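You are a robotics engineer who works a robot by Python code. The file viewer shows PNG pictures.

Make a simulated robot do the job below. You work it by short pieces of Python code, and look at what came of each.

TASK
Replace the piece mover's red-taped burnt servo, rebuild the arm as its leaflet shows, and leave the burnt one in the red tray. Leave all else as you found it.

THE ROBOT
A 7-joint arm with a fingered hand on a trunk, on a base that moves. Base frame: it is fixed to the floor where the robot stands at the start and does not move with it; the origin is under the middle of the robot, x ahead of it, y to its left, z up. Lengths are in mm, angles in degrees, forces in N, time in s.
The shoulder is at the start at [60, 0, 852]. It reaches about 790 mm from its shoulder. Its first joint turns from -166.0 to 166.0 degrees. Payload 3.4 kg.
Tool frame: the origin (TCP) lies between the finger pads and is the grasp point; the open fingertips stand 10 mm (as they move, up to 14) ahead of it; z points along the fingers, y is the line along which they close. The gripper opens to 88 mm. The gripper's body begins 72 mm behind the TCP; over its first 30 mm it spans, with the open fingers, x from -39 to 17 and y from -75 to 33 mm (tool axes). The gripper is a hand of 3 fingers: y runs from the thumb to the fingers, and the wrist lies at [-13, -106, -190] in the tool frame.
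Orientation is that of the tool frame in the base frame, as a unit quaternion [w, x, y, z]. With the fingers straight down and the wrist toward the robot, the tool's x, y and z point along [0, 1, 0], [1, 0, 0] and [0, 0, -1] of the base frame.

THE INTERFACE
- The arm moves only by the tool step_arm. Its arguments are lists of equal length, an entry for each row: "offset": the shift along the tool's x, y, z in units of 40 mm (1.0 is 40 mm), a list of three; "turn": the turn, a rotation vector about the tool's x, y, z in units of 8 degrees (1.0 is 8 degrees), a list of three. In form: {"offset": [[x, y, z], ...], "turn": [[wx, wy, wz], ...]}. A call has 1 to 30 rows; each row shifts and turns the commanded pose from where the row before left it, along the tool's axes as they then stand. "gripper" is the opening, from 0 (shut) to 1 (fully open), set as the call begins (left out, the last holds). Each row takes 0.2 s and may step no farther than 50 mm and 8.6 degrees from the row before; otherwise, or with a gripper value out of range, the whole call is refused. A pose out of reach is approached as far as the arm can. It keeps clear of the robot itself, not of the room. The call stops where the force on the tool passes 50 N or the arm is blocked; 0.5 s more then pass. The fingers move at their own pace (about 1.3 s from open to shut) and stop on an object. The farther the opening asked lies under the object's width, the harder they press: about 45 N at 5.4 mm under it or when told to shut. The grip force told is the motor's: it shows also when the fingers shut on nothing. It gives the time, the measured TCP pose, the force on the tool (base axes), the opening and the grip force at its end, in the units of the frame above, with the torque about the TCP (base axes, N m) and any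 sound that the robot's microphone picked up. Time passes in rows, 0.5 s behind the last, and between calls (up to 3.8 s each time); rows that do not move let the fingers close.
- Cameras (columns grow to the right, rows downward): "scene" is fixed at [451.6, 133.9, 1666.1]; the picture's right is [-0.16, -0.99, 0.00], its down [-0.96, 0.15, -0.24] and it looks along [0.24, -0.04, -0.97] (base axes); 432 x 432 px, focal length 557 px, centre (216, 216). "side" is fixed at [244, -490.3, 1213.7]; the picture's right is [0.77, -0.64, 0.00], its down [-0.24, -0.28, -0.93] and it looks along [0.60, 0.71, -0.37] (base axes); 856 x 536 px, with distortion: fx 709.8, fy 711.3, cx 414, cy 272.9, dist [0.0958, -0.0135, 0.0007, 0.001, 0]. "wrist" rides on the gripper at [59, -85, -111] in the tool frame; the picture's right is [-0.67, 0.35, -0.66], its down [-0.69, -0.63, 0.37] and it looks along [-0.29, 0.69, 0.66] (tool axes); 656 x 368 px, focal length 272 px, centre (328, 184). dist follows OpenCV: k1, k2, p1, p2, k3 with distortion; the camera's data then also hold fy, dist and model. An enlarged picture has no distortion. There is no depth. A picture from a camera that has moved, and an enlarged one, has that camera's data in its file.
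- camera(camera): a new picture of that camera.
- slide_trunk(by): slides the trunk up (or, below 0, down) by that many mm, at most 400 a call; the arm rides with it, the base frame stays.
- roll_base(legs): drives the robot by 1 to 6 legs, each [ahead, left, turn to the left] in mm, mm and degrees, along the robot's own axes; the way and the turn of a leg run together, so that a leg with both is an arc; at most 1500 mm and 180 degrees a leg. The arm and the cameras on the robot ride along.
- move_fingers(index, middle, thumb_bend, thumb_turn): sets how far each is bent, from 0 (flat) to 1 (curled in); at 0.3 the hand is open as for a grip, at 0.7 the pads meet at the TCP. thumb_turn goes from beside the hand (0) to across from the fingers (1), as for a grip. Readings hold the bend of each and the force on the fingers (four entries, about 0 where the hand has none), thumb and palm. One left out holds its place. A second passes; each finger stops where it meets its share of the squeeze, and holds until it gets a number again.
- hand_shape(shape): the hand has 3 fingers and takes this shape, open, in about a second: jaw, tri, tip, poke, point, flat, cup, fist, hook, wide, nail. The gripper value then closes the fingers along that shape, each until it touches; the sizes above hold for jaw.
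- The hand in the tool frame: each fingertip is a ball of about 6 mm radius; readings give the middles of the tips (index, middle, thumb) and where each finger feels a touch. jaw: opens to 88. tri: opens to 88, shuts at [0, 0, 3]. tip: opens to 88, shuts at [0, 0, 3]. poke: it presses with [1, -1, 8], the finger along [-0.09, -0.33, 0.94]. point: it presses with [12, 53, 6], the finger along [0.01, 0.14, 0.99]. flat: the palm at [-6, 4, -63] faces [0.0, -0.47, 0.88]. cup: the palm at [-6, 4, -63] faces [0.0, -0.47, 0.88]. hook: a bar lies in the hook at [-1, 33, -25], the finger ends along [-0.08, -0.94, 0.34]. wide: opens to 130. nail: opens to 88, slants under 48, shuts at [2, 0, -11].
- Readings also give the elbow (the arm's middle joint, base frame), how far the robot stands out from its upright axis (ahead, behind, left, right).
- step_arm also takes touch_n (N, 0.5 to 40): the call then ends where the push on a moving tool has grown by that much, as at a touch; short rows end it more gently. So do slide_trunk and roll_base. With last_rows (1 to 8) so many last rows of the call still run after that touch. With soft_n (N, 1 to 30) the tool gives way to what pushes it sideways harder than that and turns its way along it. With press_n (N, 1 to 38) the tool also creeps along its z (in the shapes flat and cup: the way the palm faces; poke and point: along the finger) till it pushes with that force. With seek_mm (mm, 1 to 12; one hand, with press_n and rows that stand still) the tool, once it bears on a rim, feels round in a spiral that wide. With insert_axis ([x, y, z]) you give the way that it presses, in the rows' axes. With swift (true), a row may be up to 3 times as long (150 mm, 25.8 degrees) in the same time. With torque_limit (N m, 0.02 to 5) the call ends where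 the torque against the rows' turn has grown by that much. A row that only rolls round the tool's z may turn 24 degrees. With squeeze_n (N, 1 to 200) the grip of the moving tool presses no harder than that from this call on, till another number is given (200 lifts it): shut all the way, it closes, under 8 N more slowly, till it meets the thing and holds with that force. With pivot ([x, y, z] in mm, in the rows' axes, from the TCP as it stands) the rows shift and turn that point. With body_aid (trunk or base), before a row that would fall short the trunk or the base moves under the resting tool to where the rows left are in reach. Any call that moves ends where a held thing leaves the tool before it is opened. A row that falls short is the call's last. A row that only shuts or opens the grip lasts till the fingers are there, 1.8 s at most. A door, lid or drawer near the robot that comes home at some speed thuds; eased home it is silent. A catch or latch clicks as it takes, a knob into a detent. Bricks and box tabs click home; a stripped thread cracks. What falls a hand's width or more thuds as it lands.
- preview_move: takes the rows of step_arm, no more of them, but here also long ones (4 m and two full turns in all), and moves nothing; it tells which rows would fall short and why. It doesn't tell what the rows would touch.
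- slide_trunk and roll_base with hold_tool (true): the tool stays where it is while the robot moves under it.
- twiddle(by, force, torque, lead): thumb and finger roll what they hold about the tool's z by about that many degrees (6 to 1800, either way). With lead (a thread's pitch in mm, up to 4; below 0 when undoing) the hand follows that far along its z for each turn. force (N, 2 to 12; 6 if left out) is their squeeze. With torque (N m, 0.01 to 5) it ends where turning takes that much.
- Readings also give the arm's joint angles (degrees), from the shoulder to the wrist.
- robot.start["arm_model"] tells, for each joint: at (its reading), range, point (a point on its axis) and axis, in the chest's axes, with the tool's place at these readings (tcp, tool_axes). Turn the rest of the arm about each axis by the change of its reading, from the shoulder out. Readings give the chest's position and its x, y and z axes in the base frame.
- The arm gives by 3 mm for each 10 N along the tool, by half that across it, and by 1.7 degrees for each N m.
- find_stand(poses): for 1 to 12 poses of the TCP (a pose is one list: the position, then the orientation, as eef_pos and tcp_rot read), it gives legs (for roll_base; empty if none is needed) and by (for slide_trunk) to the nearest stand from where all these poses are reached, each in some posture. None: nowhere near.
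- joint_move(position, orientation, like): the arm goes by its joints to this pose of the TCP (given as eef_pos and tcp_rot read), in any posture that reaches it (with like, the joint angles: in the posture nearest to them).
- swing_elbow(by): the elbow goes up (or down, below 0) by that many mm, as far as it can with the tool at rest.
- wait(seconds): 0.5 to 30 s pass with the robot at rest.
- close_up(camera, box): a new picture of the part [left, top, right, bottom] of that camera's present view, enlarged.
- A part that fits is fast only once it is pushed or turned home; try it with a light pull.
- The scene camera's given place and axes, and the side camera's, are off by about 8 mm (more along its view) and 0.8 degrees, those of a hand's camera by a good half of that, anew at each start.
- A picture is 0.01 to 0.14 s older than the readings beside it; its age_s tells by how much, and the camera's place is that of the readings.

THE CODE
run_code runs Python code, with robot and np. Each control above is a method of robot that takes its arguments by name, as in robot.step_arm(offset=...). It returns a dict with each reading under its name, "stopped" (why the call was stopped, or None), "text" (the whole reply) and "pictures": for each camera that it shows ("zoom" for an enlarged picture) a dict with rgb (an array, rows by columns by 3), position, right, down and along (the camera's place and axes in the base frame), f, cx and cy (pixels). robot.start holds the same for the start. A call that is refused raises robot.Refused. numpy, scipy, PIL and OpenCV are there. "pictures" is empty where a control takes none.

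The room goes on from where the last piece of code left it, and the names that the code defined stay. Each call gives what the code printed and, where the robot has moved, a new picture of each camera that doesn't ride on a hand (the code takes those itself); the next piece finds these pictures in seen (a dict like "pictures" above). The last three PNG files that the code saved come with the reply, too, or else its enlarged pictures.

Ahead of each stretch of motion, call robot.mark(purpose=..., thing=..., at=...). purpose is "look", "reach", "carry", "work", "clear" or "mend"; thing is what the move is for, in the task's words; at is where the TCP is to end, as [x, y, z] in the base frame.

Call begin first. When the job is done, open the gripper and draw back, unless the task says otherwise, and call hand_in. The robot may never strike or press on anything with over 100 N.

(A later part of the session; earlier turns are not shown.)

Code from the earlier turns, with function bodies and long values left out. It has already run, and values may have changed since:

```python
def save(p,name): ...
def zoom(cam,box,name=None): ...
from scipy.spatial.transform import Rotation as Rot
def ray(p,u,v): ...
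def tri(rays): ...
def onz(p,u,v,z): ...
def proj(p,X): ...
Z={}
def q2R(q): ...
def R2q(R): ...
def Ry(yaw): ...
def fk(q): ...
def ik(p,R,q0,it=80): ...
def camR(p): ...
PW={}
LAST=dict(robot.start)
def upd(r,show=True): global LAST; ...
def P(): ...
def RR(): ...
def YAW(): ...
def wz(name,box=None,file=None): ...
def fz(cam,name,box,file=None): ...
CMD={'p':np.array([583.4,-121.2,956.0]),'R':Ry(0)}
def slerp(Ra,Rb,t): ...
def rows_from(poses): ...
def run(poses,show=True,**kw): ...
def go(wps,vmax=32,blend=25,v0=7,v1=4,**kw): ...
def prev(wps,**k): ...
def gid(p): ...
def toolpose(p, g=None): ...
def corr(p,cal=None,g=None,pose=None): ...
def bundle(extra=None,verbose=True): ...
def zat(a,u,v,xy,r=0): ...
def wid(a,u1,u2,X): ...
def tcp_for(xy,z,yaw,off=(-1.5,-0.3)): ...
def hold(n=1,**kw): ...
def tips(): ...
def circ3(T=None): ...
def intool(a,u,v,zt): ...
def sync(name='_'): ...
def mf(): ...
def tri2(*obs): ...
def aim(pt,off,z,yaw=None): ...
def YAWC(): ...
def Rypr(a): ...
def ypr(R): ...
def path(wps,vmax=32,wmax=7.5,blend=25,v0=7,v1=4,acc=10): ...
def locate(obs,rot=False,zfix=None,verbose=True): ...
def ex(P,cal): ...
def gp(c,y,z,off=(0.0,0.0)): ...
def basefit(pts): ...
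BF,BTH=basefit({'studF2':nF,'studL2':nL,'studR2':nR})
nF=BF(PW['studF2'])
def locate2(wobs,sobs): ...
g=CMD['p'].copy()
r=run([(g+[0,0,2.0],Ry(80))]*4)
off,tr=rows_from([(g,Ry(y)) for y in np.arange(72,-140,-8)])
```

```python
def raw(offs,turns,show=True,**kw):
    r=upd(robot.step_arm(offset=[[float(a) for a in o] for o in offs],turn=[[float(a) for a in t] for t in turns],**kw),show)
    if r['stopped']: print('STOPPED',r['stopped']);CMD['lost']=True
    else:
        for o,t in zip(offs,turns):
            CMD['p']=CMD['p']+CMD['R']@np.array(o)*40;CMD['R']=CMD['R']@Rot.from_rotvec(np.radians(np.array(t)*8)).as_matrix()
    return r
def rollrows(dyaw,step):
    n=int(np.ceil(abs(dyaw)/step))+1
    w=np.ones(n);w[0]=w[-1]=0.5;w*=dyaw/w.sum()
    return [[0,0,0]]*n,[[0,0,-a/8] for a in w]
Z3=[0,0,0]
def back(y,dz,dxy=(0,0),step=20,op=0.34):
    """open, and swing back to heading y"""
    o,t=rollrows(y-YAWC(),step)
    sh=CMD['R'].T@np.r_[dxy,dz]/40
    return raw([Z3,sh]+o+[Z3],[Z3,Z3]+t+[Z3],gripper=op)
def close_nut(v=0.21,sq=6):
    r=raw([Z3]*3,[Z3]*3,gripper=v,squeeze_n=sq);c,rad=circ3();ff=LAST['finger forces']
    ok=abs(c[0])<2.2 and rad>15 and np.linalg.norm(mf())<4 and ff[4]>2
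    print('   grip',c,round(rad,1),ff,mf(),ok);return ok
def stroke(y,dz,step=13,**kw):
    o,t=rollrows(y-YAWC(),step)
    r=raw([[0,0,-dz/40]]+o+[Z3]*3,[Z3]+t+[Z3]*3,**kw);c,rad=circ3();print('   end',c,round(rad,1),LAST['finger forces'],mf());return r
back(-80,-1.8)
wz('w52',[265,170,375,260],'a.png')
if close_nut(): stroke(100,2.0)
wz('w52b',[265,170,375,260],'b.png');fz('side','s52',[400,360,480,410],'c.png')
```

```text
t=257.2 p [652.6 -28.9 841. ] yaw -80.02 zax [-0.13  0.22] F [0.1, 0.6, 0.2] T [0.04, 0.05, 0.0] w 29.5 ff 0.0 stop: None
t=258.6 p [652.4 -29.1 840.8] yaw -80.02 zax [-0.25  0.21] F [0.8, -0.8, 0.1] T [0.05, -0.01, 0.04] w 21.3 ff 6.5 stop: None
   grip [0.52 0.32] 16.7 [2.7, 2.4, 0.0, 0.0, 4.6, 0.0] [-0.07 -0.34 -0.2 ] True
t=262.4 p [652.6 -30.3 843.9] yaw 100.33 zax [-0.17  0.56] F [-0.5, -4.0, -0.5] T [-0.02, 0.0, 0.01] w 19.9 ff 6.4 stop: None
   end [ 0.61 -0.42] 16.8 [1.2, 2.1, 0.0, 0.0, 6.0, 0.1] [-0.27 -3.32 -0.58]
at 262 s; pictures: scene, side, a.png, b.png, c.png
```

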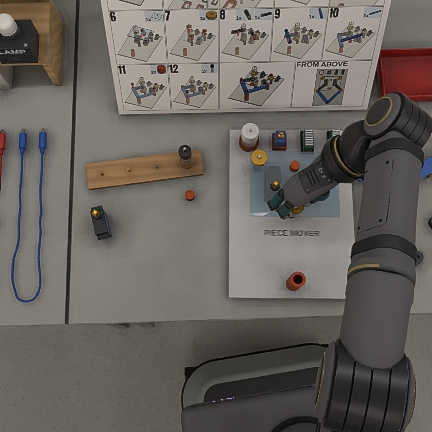

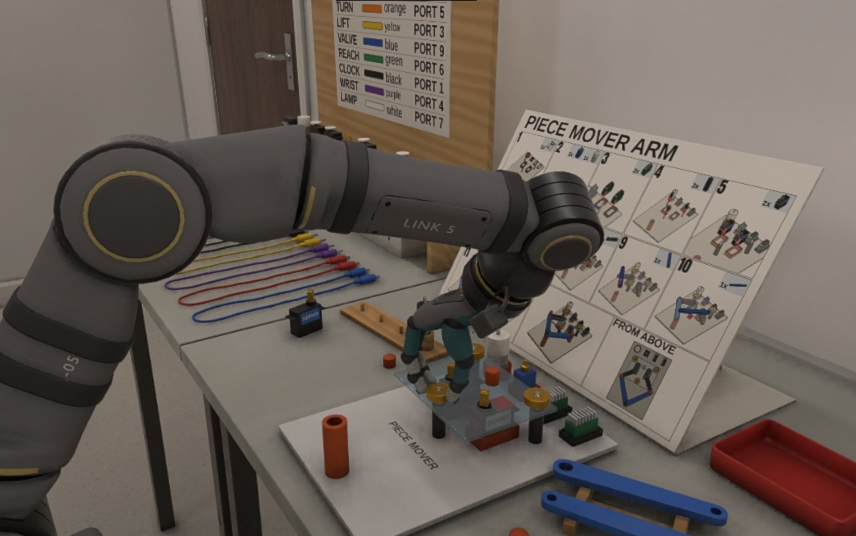

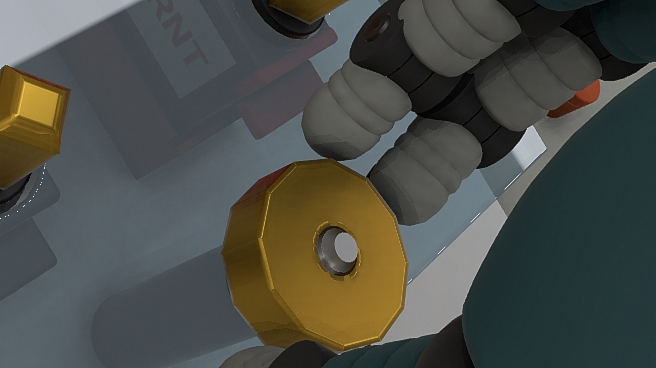

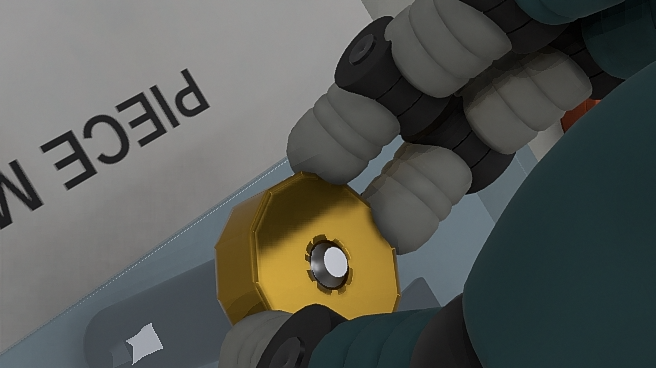

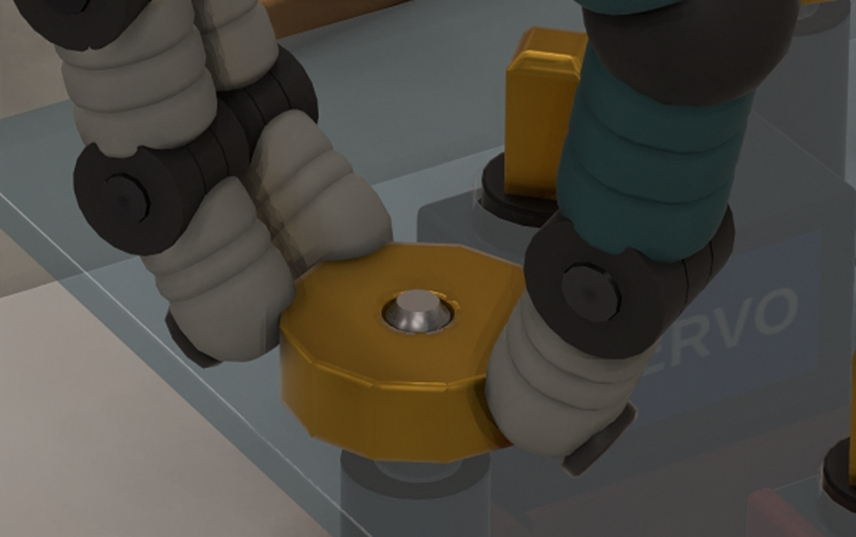

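```python
def ustroke(y,pull=2.0,step=13):
    o,t=rollrows(y-YAWC(),step)
    r=raw(o+[[0,0,-pull/40]]+[Z3]*4,t+[Z3]*5);c,rad=circ3();print('   end',c,round(rad,1),LAST['finger forces'],mf());return r
def unscrew(n,y0=-80,y1=100,first=(-1.6,(0,0)),sidebox=None):
    dz,dxy=first
    for i in range(n):
        back(y0,dz,dxy)
        if not close_nut(): return 'bad grip'
        f0=mf()
        r=ustroke(y1,2.4)
        if r['stopped'] or np.linalg.norm(mf()[:2])>5: return 'force'
        if mf()[2]>-1.0: return 'free?'
        dz=-2.4+1.15*(y1-y0)/360;dxy=np.clip((f0[:2]+mf()[:2])/2*0.25,-.6,.6)
    return 'on'
print(unscrew(2,first=(-1.4,(0,-0.5))))
wz('w53',[265,170,375,260],'a.png');fz('side','s53',[400,360,480,410],'b.png')
```

```text
t=266.6 p [652.5 -29.8 842.6] yaw -79.79 zax [-0.13  0.22] F [1.2, -0.1, 0.2] T [0.02, -0.05, 0.02] w 28.2 ff 0.1 stop: None
t=267.8 p [652.4 -29.3 842.3] yaw -79.79 zax [-0.13  0.22] F [0.3, 0.5, -0.4] T [-0.01, -0.01, 0.02] w 21.5 ff 5.7 stop: None
   grip [0.56 0.87] 16.9 [2.5, 2.6, 0.1, 0.0, 5.2, 0.0] [-0.22 -0.3   0.16] True
t=271.8 p [654.8 -31.5 845. ] yaw 100.21 zax [-0.02  0.23] F [-1.2, -4.1, -3.4] T [-0.01, 0.04, -0.01] w 20.0 ff 6.4 stop: None
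   end [-0.19  0.24] 17.1 [1.6, 1.6, 0.0, 0.1, 5.7, 0.0] [-0.39 -3.27 -2.01]
t=276.4 p [652.6 -30.1 844. ] yaw -79.56 zax [-0.11 -0.01] F [0.4, 0.8, -0.4] T [0.01, -0.01, -0.01] w 28.6 ff 0.0 stop: None
t=277.5 p [652.2 -30.  843.6] yaw -79.56 zax [0. 0.] F [0.6, 2.0, -0.7] T [-0.04, 0.01, 0.02] w 22.2 ff 6.2 stop: None
   grip [-1.75  0.32] 17.6 [2.2, 1.5, 0.0, 0.0, 5.1, 0.1] [-0.13  1.19 -0.02] True
t=281.6 p [653.8 -30.7 845.2] yaw 100.33 zax [-0.12  0.1 ] F [-2.2, -0.1, -3.6] T [0.0, 0.0, -0.04] w 22.5 ff 5.9 stop: None
   end [-1.77  1.01] 17.0 [2.7, 2.2, 0.0, 0.0, 4.9, 0.0] [-1.74  0.07 -2.52]
on
at 282 s; pictures: scene, side, a.png, b.png
```

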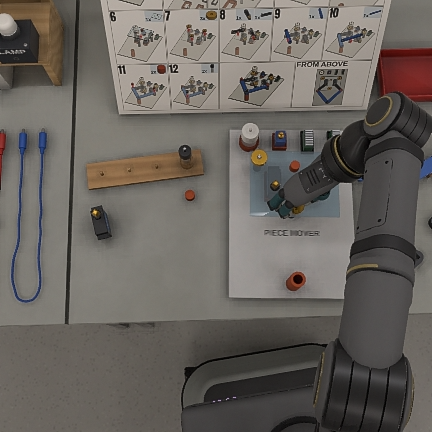

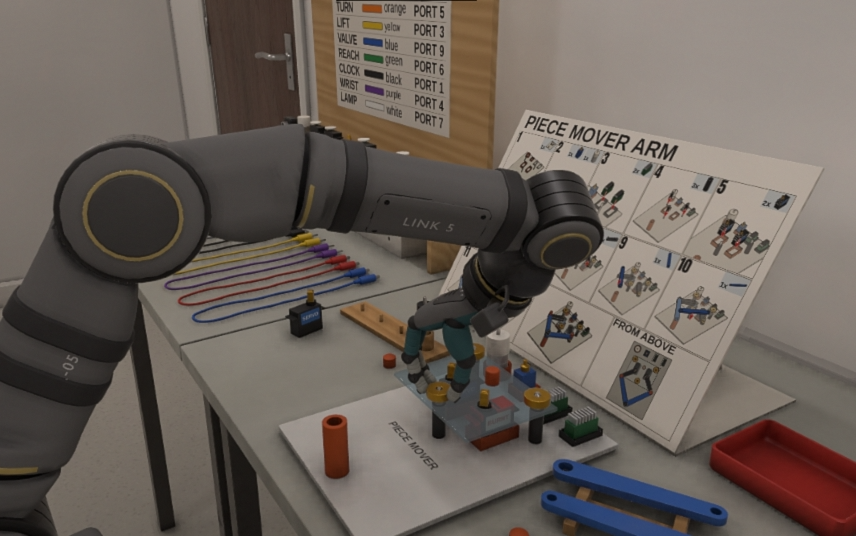

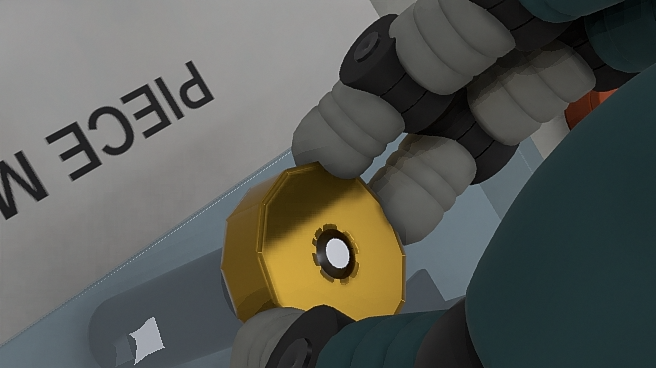

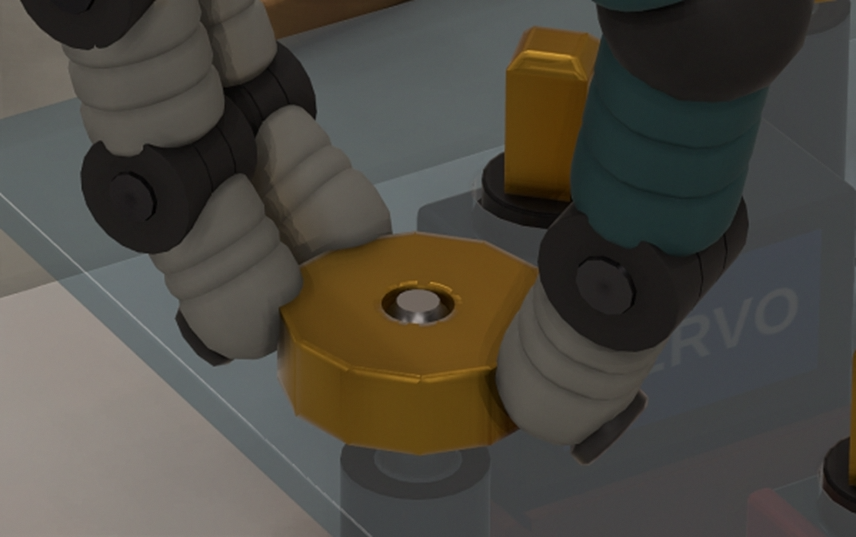

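```python
def unscrew(n,y0=-80,y1=100,first=(-1.9,(0,0))):
    dz,dxy=first
    for i in range(n):
        back(y0,dz,dxy)
        if not close_nut(): return 'bad grip'
        f0=mf()
        r=ustroke(y1,2.4)
        if r['stopped'] or np.linalg.norm(mf()[:2])>5: return 'force'
        if mf()[2]>-1.0: return 'free? after %d'%(i+1)
        dz=-2.4+1.0*(y1-y0)/360;dxy=np.clip((f0[:2]+mf()[:2])/2*0.25,-.6,.6)
    return 'on'
print(unscrew(4,first=(-1.9,(-0.3,0.1))))
wz('w53',[265,170,375,260],'a.png');fz('side','s53',[400,360,480,410],'b.png')
```

```text
t=285.6 p [652.7 -31.5 844.6] yaw -79.67 zax [ 0.13 -0.22] F [0.4, -0.2, 0.2] T [0.04, 0.03, 0.01] w 29.2 ff 0.0 stop: None
t=286.8 p [652.7 -31.4 844.4] yaw -79.67 zax [0.11 0.01] F [-0.7, 0.2, -0.6] T [0.02, -0.01, 0.0] w 20.2 ff 5.6 stop: None
   grip [0.4  0.04] 17.3 [2.4, 2.9, 0.0, 0.0, 5.1, 0.0] [-0.08  0.15  0.1 ] True
t=290.8 p [653.5 -29.6 845.2] yaw 100.21 zax [0. 0.] F [-0.8, -0.9, -1.9] T [-0.06, 0.02, -0.02] w 19.0 ff 6.0 stop: None
   end [-1.48 -0.26] 17.1 [2.1, 2.7, 0.0, 0.0, 5.3, 0.0] [-0.18 -1.13 -2.25]
t=294.6 p [653.  -31.9 844.4] yaw -79.67 zax [ 0.24 -0.09] F [-0.3, 0.2, 0.6] T [0.0, -0.01, 0.0] w 28.0 ff 0.1 stop: None
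t=295.8 p [653.4 -30.2 844.4] yaw -79.45 zax [0. 0.] F [-0.7, 1.3, -0.7] T [0.04, 0.0, -0.02] w 18.9 ff 5.9 stop: None
   grip [ 1.09 -0.07] 17.5 [1.7, 2.1, 0.1, 0.0, 6.3, 0.1] [-0.16  1.63  0.04] True
t=299.8 p [653.3 -31.9 846.2] yaw 100.10 zax [-0.03  0.34] F [1.6, -1.3, -2.3] T [-0.02, 0.01, -0.03] w 20.1 ff 5.7 stop: None
   end [-0.21  0.38] 16.6 [2.3, 2.1, 0.0, 0.0, 5.2, 0.1] [ 1.18 -1.14 -1.91]
t=303.6 p [653.1 -30.1 846.9] yaw -79.79 zax [ 0.12 -0.1 ] F [-1.3, 0.1, -0.4] T [-0.02, 0.0, -0.01] w 27.8 ff 0.1 stop: None
t=304.8 p [652.3 -29.8 845.7] yaw -79.45 zax [-0.1  -0.12] F [-1.9, 1.1, 0.1] T [0.02, 0.05, 0.0] w 21.2 ff 6.1 stop: None
   grip [0.28 0.63] 17.5 [2.1, 1.6, 0.0, 0.0, 5.2, 0.0] [-0.49  0.8   0.03] True
t=308.8 p [652.7 -30.3 845.9] yaw 100.21 zax [-0.25  0.21] F [0.2, -1.3, -3.0] T [-0.02, 0.02, -0.02] w 19.9 ff 6.1 stop: None
   end [-0.32  0.67] 17.2 [2.1, 2.9, 0.1, 0.0, 5.2, 0.1] [ 0.81 -1.02 -2.22]
t=312.7 p [652.6 -29.7 846.1] yaw -79.33 zax [0.11 0.01] F [-0.5, 0.1, 0.4] T [0.0, 0.02, 0.0] w 28.6 ff 0.0 stop: None
t=313.9 p [652.3 -29.5 845.8] yaw -79.67 zax [0. 0.] F [0.3, 1.9, 0.5] T [0.0, 0.02, -0.02] w 21.3 ff 4.2 stop: None
   grip [0.15 0.85] 17.7 [1.6, 0.4, 0.0, 0.0, 3.7, 0.0] [-0.03  0.66  0.07] True
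t=317.9 p [652.4 -31.9 846.2] yaw 100.44 zax [-0.16  0.45] F [0.0, -0.7, -2.9] T [-0.04, 0.01, -0.03] w 21.4 ff 6.0 stop: None
   end [-2.33  0.31] 17.3 [2.2, 2.1, 0.1, 0.0, 4.9, 0.0] [ 0.17 -1.28 -3.15]
on
at 318 s; pictures: scene, side, a.png, b.png
```

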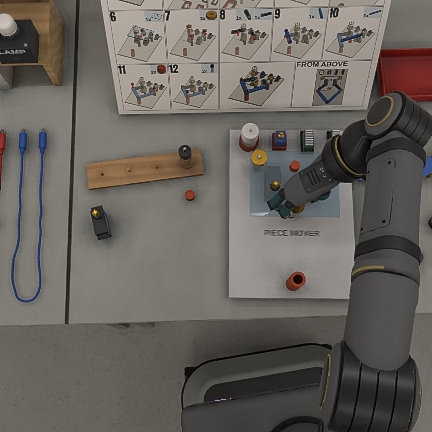

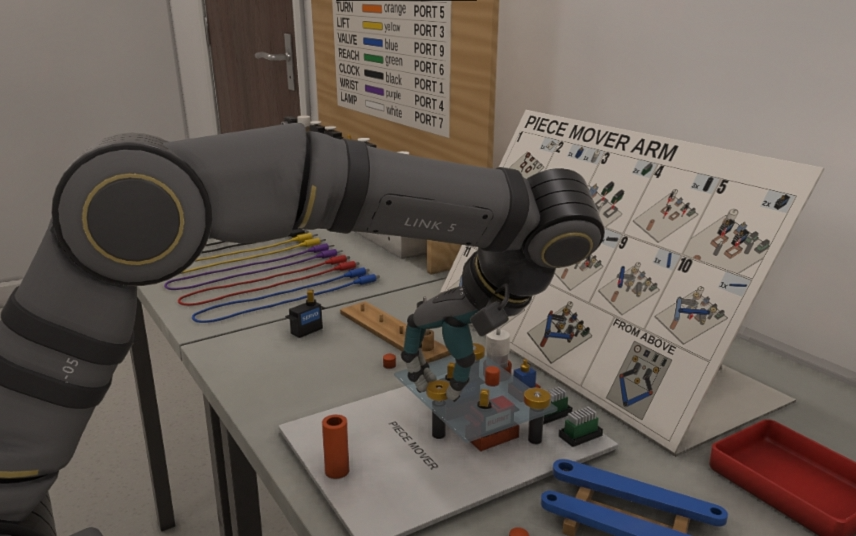

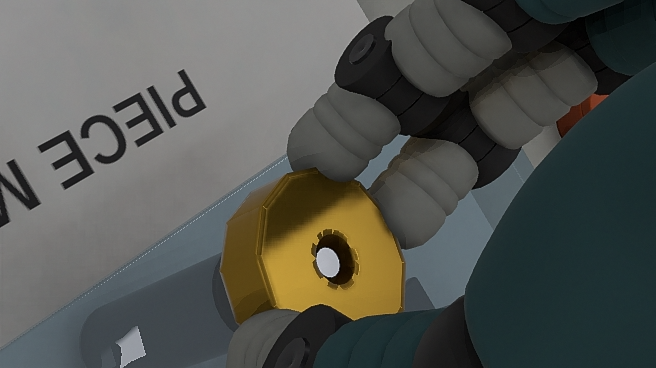

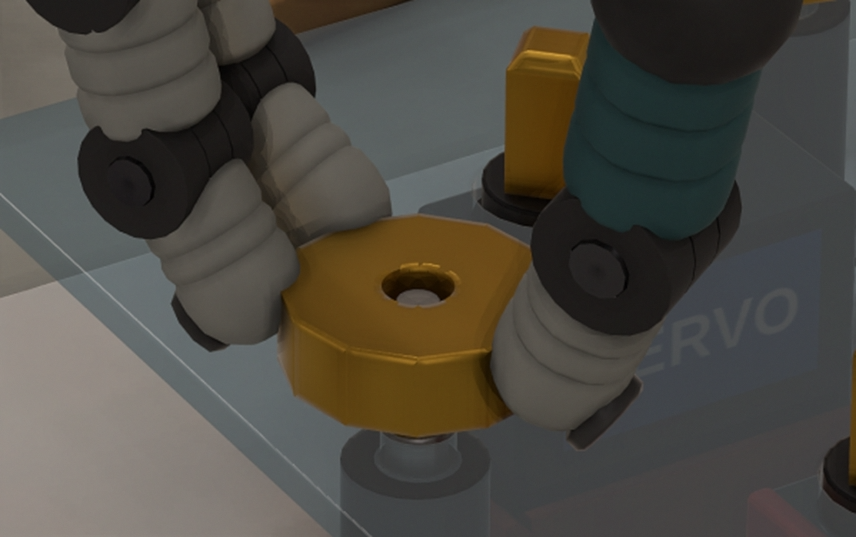

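```python
print(unscrew(6,first=(-1.9,(0,-0.1))))
wz('w53',[265,170,375,260],'a.png');fz('side','s53',[400,355,480,405],'b.png')
```

```text
t=321.6 p [652.  -31.7 845.7] yaw -79.56 zax [0. 0.] F [0.7, 1.0, 0.9] T [-0.01, 0.0, 0.05] w 28.9 ff 0.1 stop: None
t=322.9 p [652.5 -30.2 845.6] yaw -79.45 zax [-0.11 -0.01] F [-0.7, 1.0, 0.0] T [0.03, 0.0, 0.0] w 21.3 ff 3.3 stop: None
   grip [1.08 0.83] 17.4 [0.8, 0.3, 0.0, 0.0, 2.9, 0.1] [-0.12  1.29 -0.01] True
t=327.1 p [653.6 -31.3 847.6] yaw 100.55 zax [-0.12  0.1 ] F [-0.8, -0.7, -0.5] T [0.0, -0.01, -0.01] w 21.3 ff 6.0 stop: None
   end [-1.21  0.99] 16.9 [2.0, 2.9, 0.0, 0.1, 4.9, 0.0] [ 0.01 -0.34 -0.14]
free? after 1
at 327 s; pictures: scene, side, a.png, b.png
```

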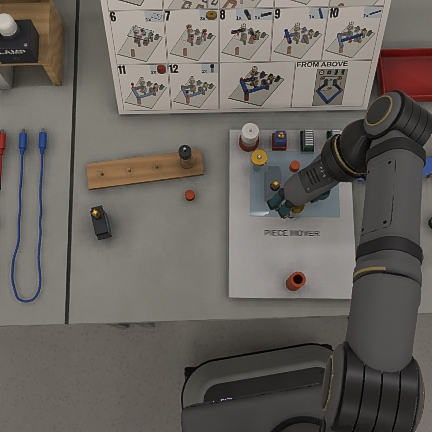

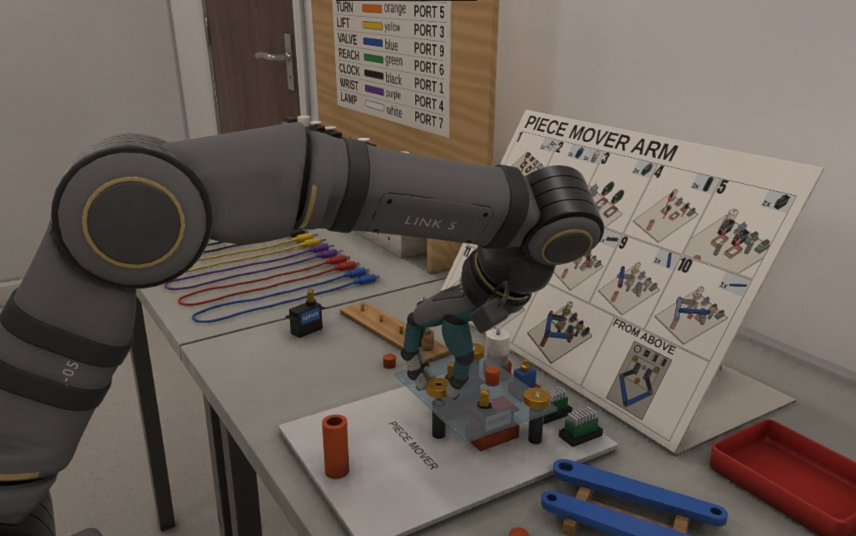

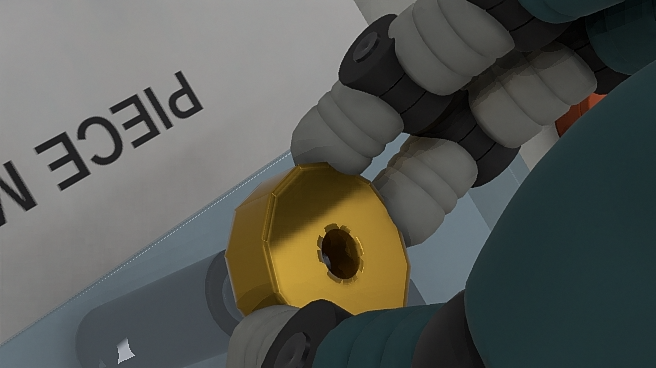

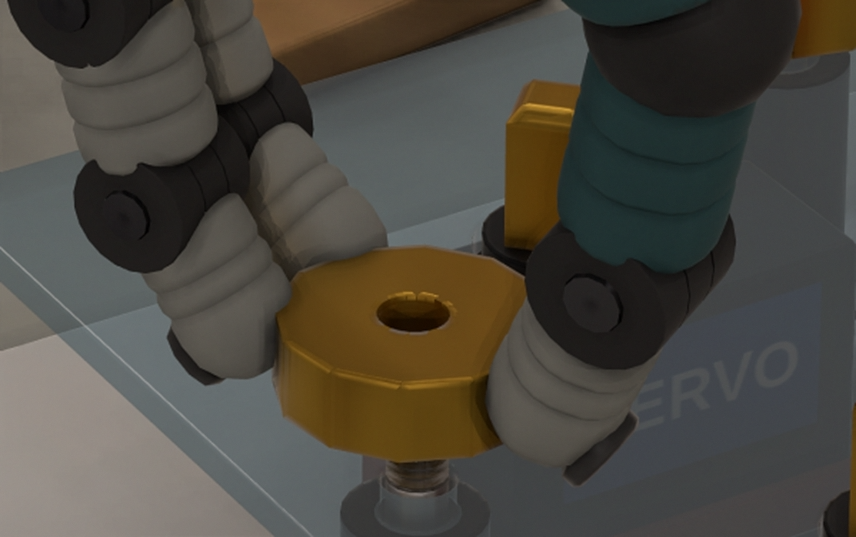

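```python
x,e=tri2(('w53',341,253),('s53',414,313));t,Rt=toolpose(Z['w53']);print(x,e,Rt.T@(x-t),nF)
NT=-0.8
noff=intool('w53',341,253,NT);print(noff)
CMD['p']=np.r_[(x-Rt@noff)];CMD['R']=Rt;print(CMD['p'],t)
robot.mark(purpose='carry',thing='front thumb nut to a peg',at=[770,262,798])
c=CMD['p'].copy()
r=run([(c+[0,0,z],Ry(100)) for z in (2,6,12)],touch_n=3)
g=tcp_for(PW['peg1'],812,0,off=noff[:2])
wps=[(c+[0,0,42],95),([700,150,885],30),([g[0]-4,g[1]-4,850],0),(g,0)]
prev(wps);go(wps,blend=30);tips()
wz('w54',[265,170,375,280],'a.png');fz('side','s54',[330,270,410,330],'b.png');print(toolpose(Z['w54'])[0],CMD['p'])
```

```text
[652.62 -30.67 849.32] [0.5435477522559352, 0.5435477522559138] [ 0.98  0.22 -1.7 ] [654.47 -29.88 843.66]
[ 0.47  1.61 -0.8 ]
[653.37 -32.17 848.52] [653.62 -30.71 847.62]
t=328.2 p [653.4 -31.4 860.3] yaw 99.87 zax [-0.1  -0.12] F [0.2, 0.2, 0.0] T [-0.01, 0.0, 0.02] w 21.8 ff 5.5 stop: None
every row is in reach
fingertips at the last pose, as now bent (base frame): [[784.0, 270.0, 809.0], [785.0, 256.0, 810.0], [752.0, 263.0, 811.0]]
t=332.6 p [767.9 263.2 812.8] yaw -0.00 zax [-0.24 -0.08] F [-0.3, -0.2, -0.3] T [0.01, 0.03, 0.05] w 21.8 ff 5.9 stop: None
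tips [[7.2, 15.7, 3.1], [-6.9, 17.0, 1.6], [0.2, -15.9, 2.3]] ff [1.7, 3.3, 0.0, 0.0, 4.7, 0.0]
[768.46 263.11 812.71] [768.86 261.79 812.  ]
at 333 s; pictures: scene, side, a.png, b.png
```

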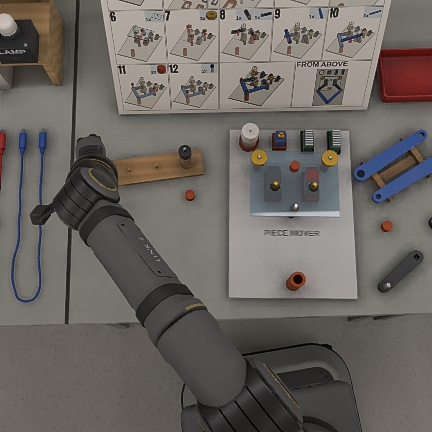

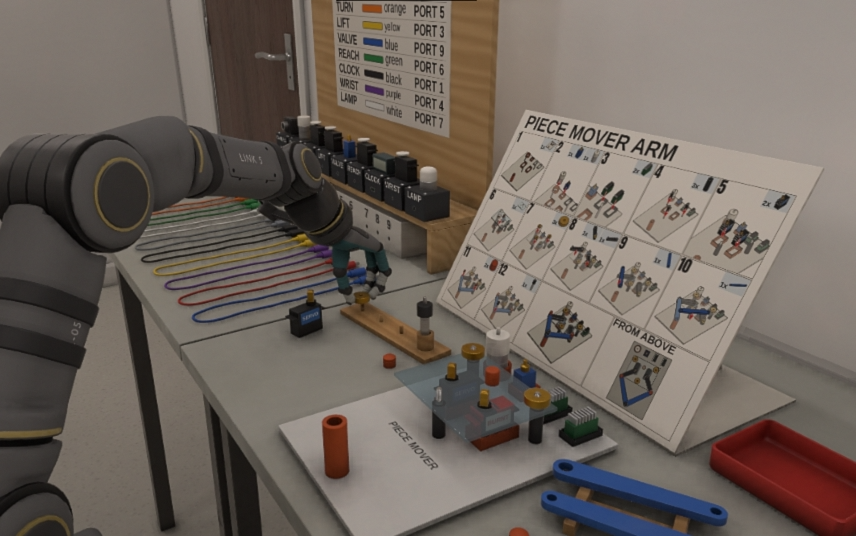

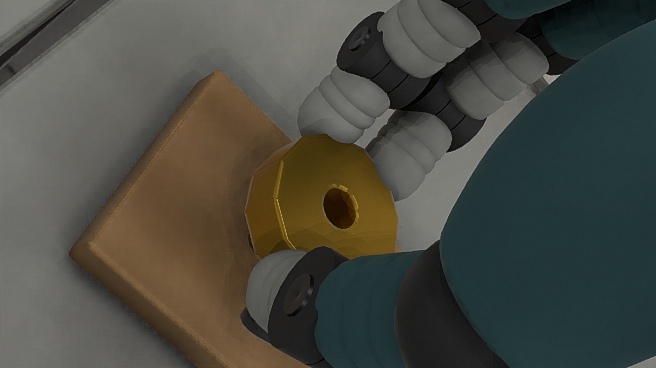

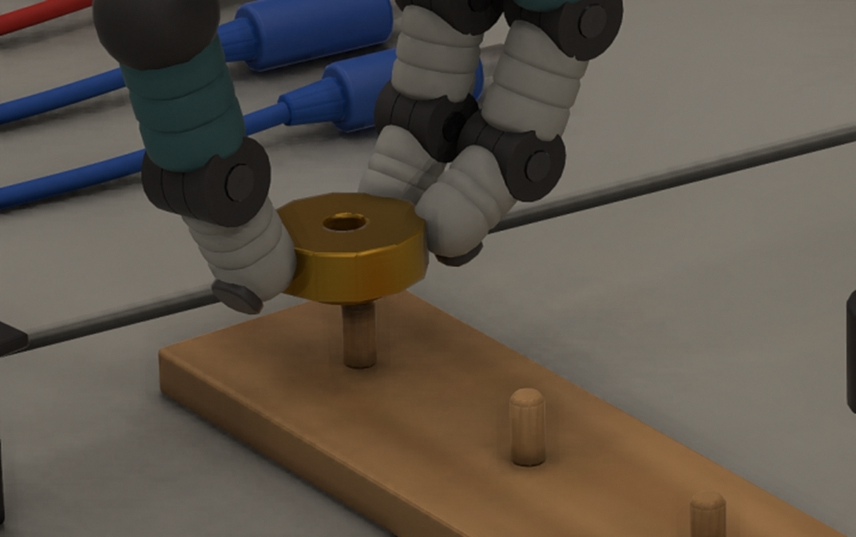

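```python
t=locate([('w54',72,256,PW['pegbd']),('w54',218,70,PW['pegbd2'])])
x,e=tri2(('w54',341,208),('s54',345,222));print(x,e,PW['peg1'],onz(corr(Z['s54']),358.5,303,799.6), proj(corr(Z['s54']),PW['peg1']),proj(corr(Z['s54']),PW['peg2']))
d=(PW['peg1']-x)[:2];print(d)
```

```text
located [770.13 262.75 810.82] corr [ 1.67 -0.36 -1.89 -0.    0.    0.  ] res [ 0.95 -0.8  -1.17  0.92]
[769.97 263.86 813.  ] [0.6727666286389338, 0.6727666286387071] [770.47 262.26 799.56] [769.64 261.35 799.6 ] [359.38 299.97] [527.43 395.56]
[ 0.5 -1.6]
at 333 s; pictures: none, as the robot has not moved
```

```python
g=CMD['p']+[0.6,-1.8,0]
r=run([(g+[0,0,-k],Ry(0)) for k in (1.5,3.5,5.5,7.5,9.5,11.5,13.5,15.5,17)],touch_n=2);tips()
wz('w55',[265,170,375,280],'a.png');fz('side','s55',[330,275,410,335],'b.png');print(toolpose(Z['w55'])[0],CMD['p'])
```

```text
t=334.9 p [767.6 261.8 798.7] yaw -0.00 zax [-0.24 -0.08] F [0.3, -0.5, -0.5] T [-0.01, 0.03, 0.01] w 22.6 ff 6.4 stop: stopped in row 9: the force on the tool changed by as much as was asked; the commanded pose now lies on the row's line, as far along as the tool got
STOPPED stopped in row 9: the force on the tool changed by as much as was asked; the commanded pose now lies on the row's line, as far along as the tool got
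tips [[7.2, 15.7, 3.1], [-6.9, 17.0, 1.6], [0.2, -15.9, 2.3]] ff [1.9, 3.3, 0.0, 0.0, 5.1, 0.0]
[768.04 261.65 798.54] [768.86 261.79 812.  ]
at 335 s; pictures: scene, side, a.png, b.png
```

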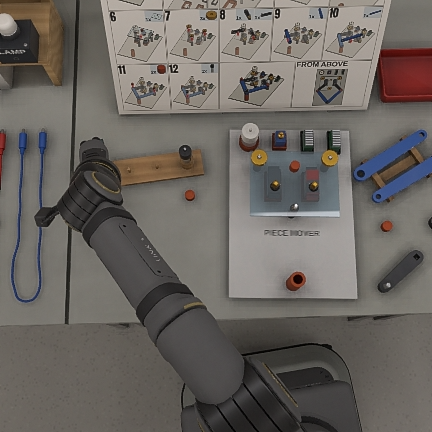

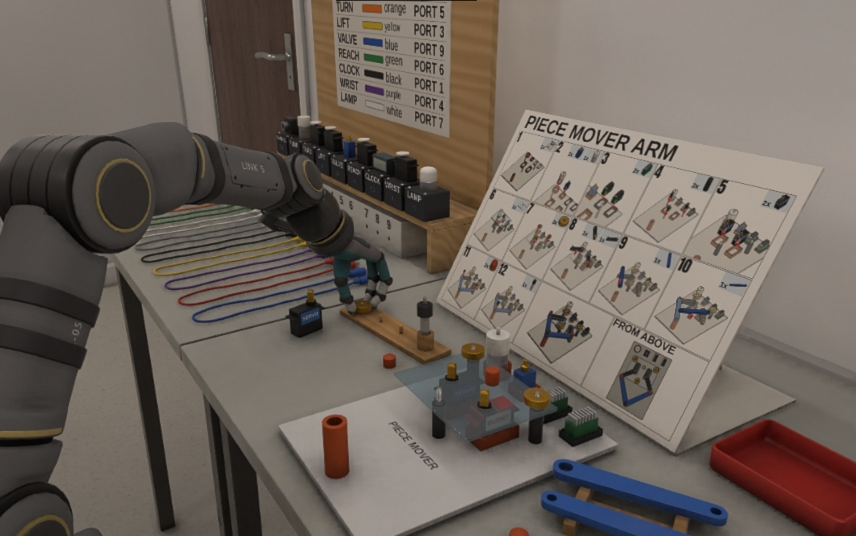

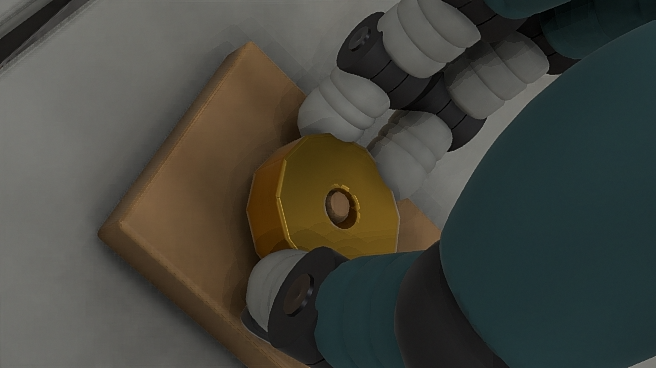

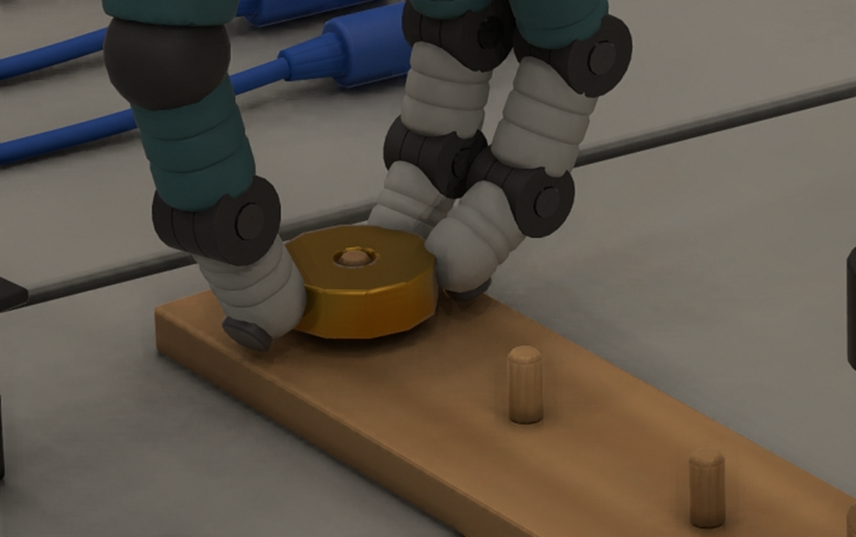

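```python
robot.mark(purpose='clear',thing='front thumb nut',at=[768,262,870])
t=sync('w55f');PEG1=t.copy()
hold(1,gripper=0.36)
wz('w56',[265,170,375,280],'a.png')
nL=BF(PW['studL2']);nR=BF(PW['studR2']);mot=BF(PW['motor']);print(nL,nR,mot,'motor body top',zat('s47',501,50,mot,12.5),wid('s47',436,568,mot))
robot.mark(purpose='reach',thing='left rear thumb nut',at=[float(nL[0]),float(nL[1]),842])
wps=[(t+[-6,0,92],-5),([nL[0]-3,nL[1]+12,890],-78),(gp(nL,-85,862),-85)]
prev(wps);go(wps,blend=25);tips()
wz('w57',[265,190,375,280],'b.png');print(toolpose(Z['w57'])[0],CMD['p']);fz('side','s57',[435,310,535,372],'c.png')
off,tr=rows_from([(gp(nL,0,842),Ry(y)) for y in np.arange(-77,105,8)]);print(robot.preview_move(offset=off,turn=tr)['text'])
```

```text
t=336.3 p [767.6 261.8 798.8] yaw -0.00 zax [-0.24 -0.08] F [-0.4, -0.9, -0.7] T [0.03, -0.01, -0.01] w 30.4 ff 0.0 stop: None
[740.52  10.88 843.71] [721.68 -97.35 843.71] [785.32  15.86 849.84] motor body top 836.3 26.4
every row is in reach
fingertips at the last pose, as now bent (base frame): [[751.0, -10.0, 858.0], [737.0, -12.0, 858.0], [739.0, 32.0, 858.0]]
t=340.2 p [742.4  10.9 860. ] yaw -84.96 zax [0.33 0.24] F [0.3, 0.0, -0.3] T [0.0, 0.02, 0.01] w 30.3 ff 0.1 stop: None
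tips [[7.4, 21.5, 2.9], [-7.4, 22.5, 4.0], [-1.4, -21.8, 3.5]] ff [0.0, 0.1, 0.0, 0.0, 0.0, 0.1]
[742.32  10.79 860.02] [740.52  10.88 862.  ]
every row is in reach
fingertips at the last pose, as now bent (base frame): [[731.0, 31.0, 838.0], [745.0, 33.0, 837.0], [746.0, -11.0, 838.0]]
at 340 s; pictures: scene, side, a.png, b.png, c.png
```

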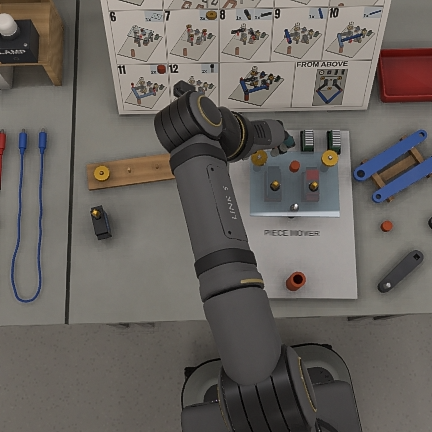

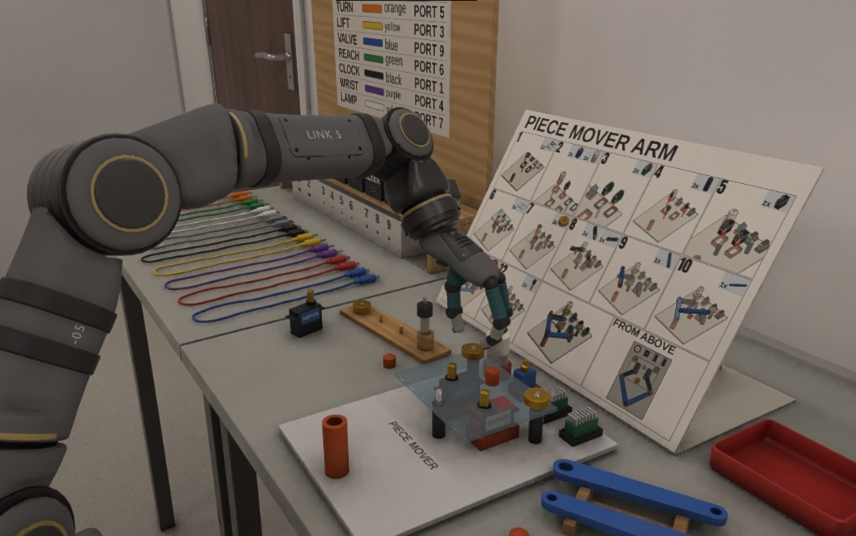

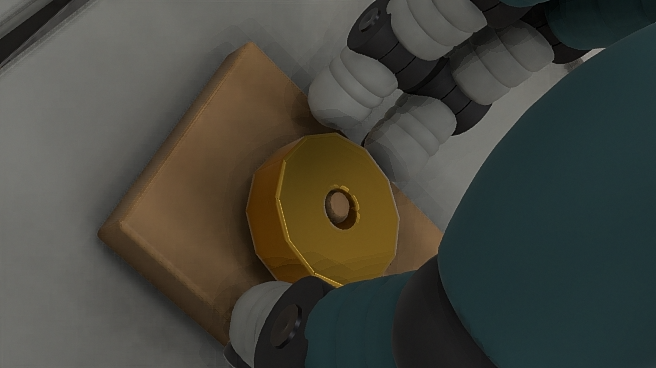

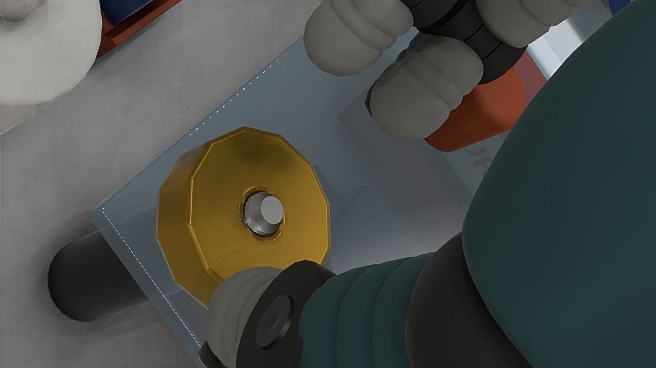

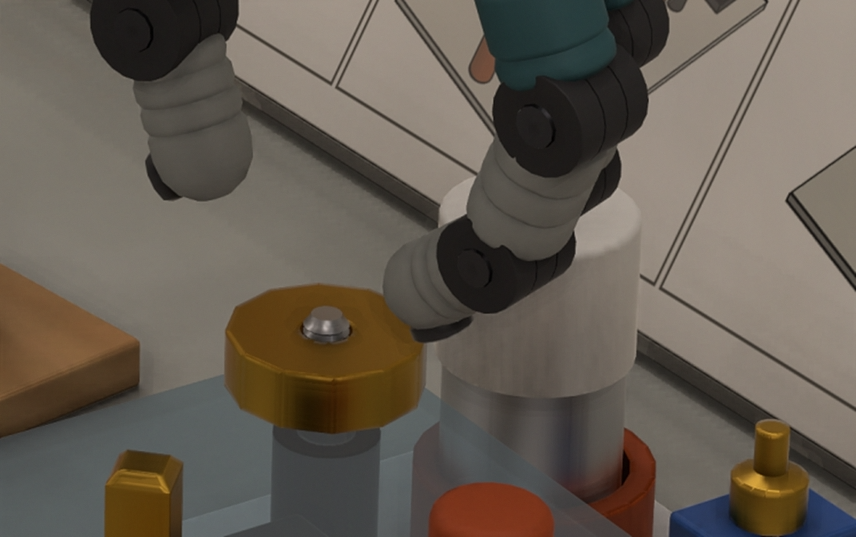

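```python
T=LAST['fingertips']
t=locate2([('w57',272,210,nL)],[('s57',203,152,T[2]),('s57',428,289,T[1])])
CMD['p']=t.copy();CMD['R']=toolpose(Z['w57'])[1]
go([(gp(nL,-85,841.6,off=(0.1,-0.3)),-85)],vmax=8,v0=4,v1=2);tips()
wz('w58',[265,170,375,260],'a.png');print(toolpose(Z['w58'])[0]);fz('side','s58',[435,320,535,382],'b.png')
```

```text
located [742.09  12.98 860.72] [-0.23  2.18  0.7 ] [ 0.03  0.91 -1.7   1.22 -0.39  0.42]
t=341.5 p [740.3   8.  841.8] yaw -84.84 zax [ 0.24 -0.22] F [0.6, 0.1, -0.8] T [0.0, 0.04, 0.03] w 30.3 ff 0.0 stop: None
tips [[7.4, 21.5, 2.9], [-7.4, 22.5, 4.0], [-1.4, -21.8, 3.5]] ff [0.0, 0.0, 0.0, 0.0, 0.0, 0.1]
[740.68   7.66 842.13]
at 341 s; pictures: scene, side, a.png, b.png
```

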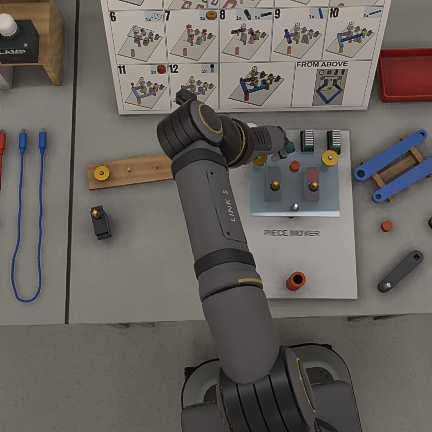

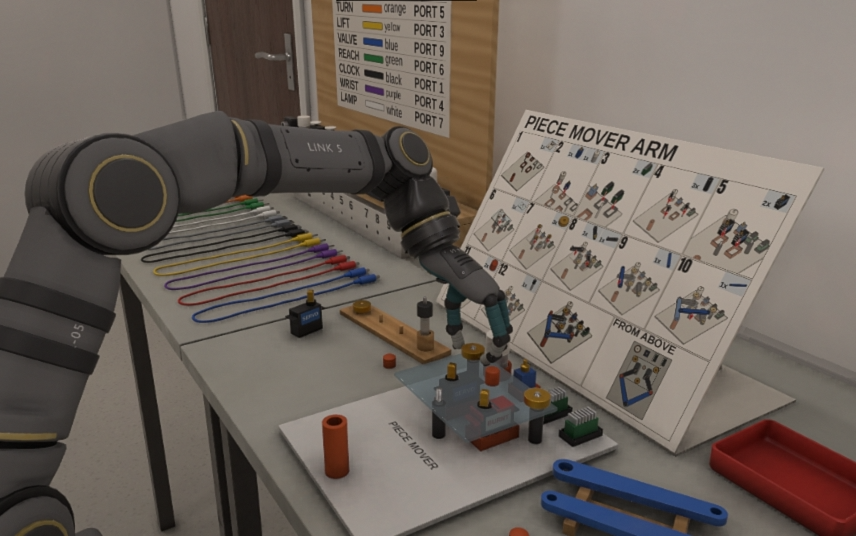

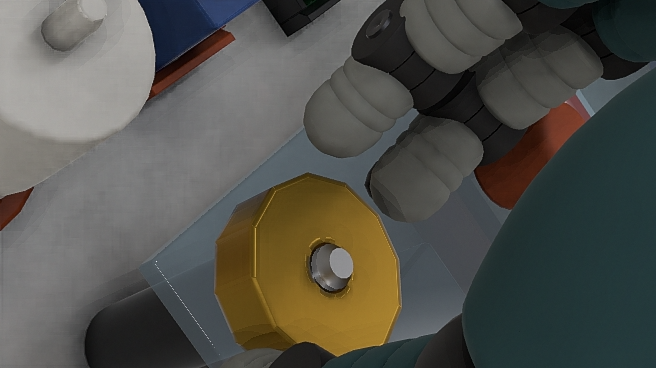

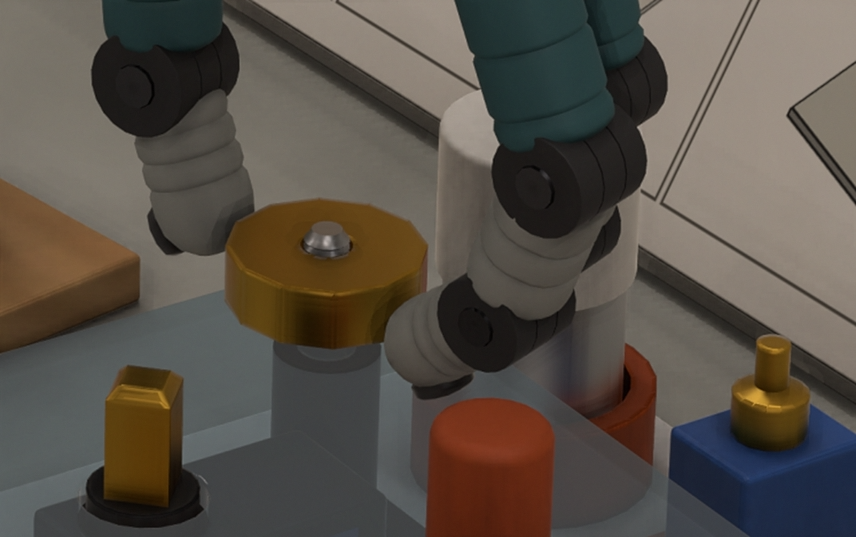

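```python
def nut_err(a,u,v,ref=(347,255),zt=-1.8):
    return intool(a,u,v,zt)-intool('w49',*ref,zt)
e=nut_err('w58',341,263);print(e)
g=CMD['p']+CMD['R']@e
r=run([(g,Ry(-85))]*2)
robot.mark(purpose='work',thing='unscrew the left rear thumb nut',at=[float(g[0]),float(g[1]),846])
r=raw([Z3]*4,[Z3]*4,gripper=0.165,squeeze_n=20);tips();print(circ3(),mf())
wz('w59',[265,170,375,260],'a.png')
def crack(steps=7,d=5):
    tmax=0
    for i in range(steps):
        r=raw([Z3]*2,[[0,0,-d/8],Z3]);tips();tq=-r['torque'][2]
        if r['stopped'] or abs(LAST['fingertips'][2][0])>4.5 or np.linalg.norm(r['contact_force'][:2])>6: return 'abort'
        if tmax>0.1 and tq<tmax-0.07: return 'loose'
        tmax=max(tmax,tq)
    return 'unknown'
print(crack(5))
wz('w59b',[265,170,375,260],'b.png');fz('side','s59',[435,320,535,382],'c.png')
```

```text
[ 0.3  -1.63  0.  ]
t=342.0 p [741.9   9.8 841.4] yaw -84.84 zax [ 0.24 -0.22] F [0.1, 0.3, -0.4] T [-0.01, -0.02, 0.02] w 30.3 ff 0.0 stop: None
t=343.5 p [741.7  10.3 841.3] yaw -84.73 zax [ 0.24 -0.22] F [0.2, 1.5, 0.4] T [-0.02, -0.02, 0.0] w 19.2 ff 14.1 stop: None
tips [[8.8, 13.3, 2.8], [-8.1, 14.5, 2.5], [0.3, -16.4, 1.7]] ff [5.1, 5.9, 0.0, 0.0, 12.4, 0.0]
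(array([-0.64, -0.06]), np.float64(16.362905787107145)) [-0.21  0.69  0.32]
t=345.0 p [741.7  10.  841.4] yaw -79.79 zax [ 0.14 -0.33] F [-0.6, 2.5, -0.4] T [0.04, 0.0, -0.02] w 18.7 ff 20.0 stop: None
tips [[6.5, 14.1, 2.2], [-7.7, 14.0, 3.0], [1.0, -16.1, 2.4]] ff [6.2, 7.7, 0.0, 0.0, 15.5, 0.0]
t=345.8 p [740.3  10.3 840.6] yaw -75.18 zax [ 0.01 -0.11] F [-1.5, 1.4, 0.0] T [0.01, 0.05, -0.13] w 17.8 ff 20.3 stop: None
tips [[8.5, 13.9, 2.7], [-7.7, 14.0, 3.0], [2.2, -15.1, 2.5]] ff [7.8, 11.0, 0.1, 0.0, 18.5, 0.0]
t=346.5 p [741.1  10.4 840.7] yaw -70.08 zax [ 0.04 -0.23] F [0.4, 2.9, -0.2] T [0.01, 0.02, -0.13] w 17.9 ff 20.6 stop: None
tips [[7.9, 12.6, 2.8], [-7.7, 14.0, 3.0], [2.2, -15.1, 2.5]] ff [6.9, 9.7, 0.1, 0.1, 19.2, 0.0]
t=347.1 p [741.5  10.5 840.8] yaw -65.18 zax [ 0.05 -0.22] F [1.1, 4.0, 0.5] T [0.01, -0.02, -0.12] w 17.6 ff 20.2 stop: None
tips [[6.5, 12.8, 3.3], [-7.7, 14.0, 3.0], [2.2, -15.1, 2.5]] ff [6.7, 8.7, 0.1, 0.1, 19.7, 0.1]
t=347.7 p [742.1  11.8 841. ] yaw -60.34 zax [ 0.2 -0.3] F [2.9, 3.4, 0.1] T [0.01, -0.06, -0.2] w 17.2 ff 19.7 stop: None
tips [[6.5, 12.8, 3.3], [-7.7, 14.0, 3.0], [2.2, -15.1, 2.5]] ff [6.5, 9.4, 0.0, 0.1, 20.3, 0.0]
unknown
at 348 s; pictures: scene, side, a.png, b.png, c.png
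```

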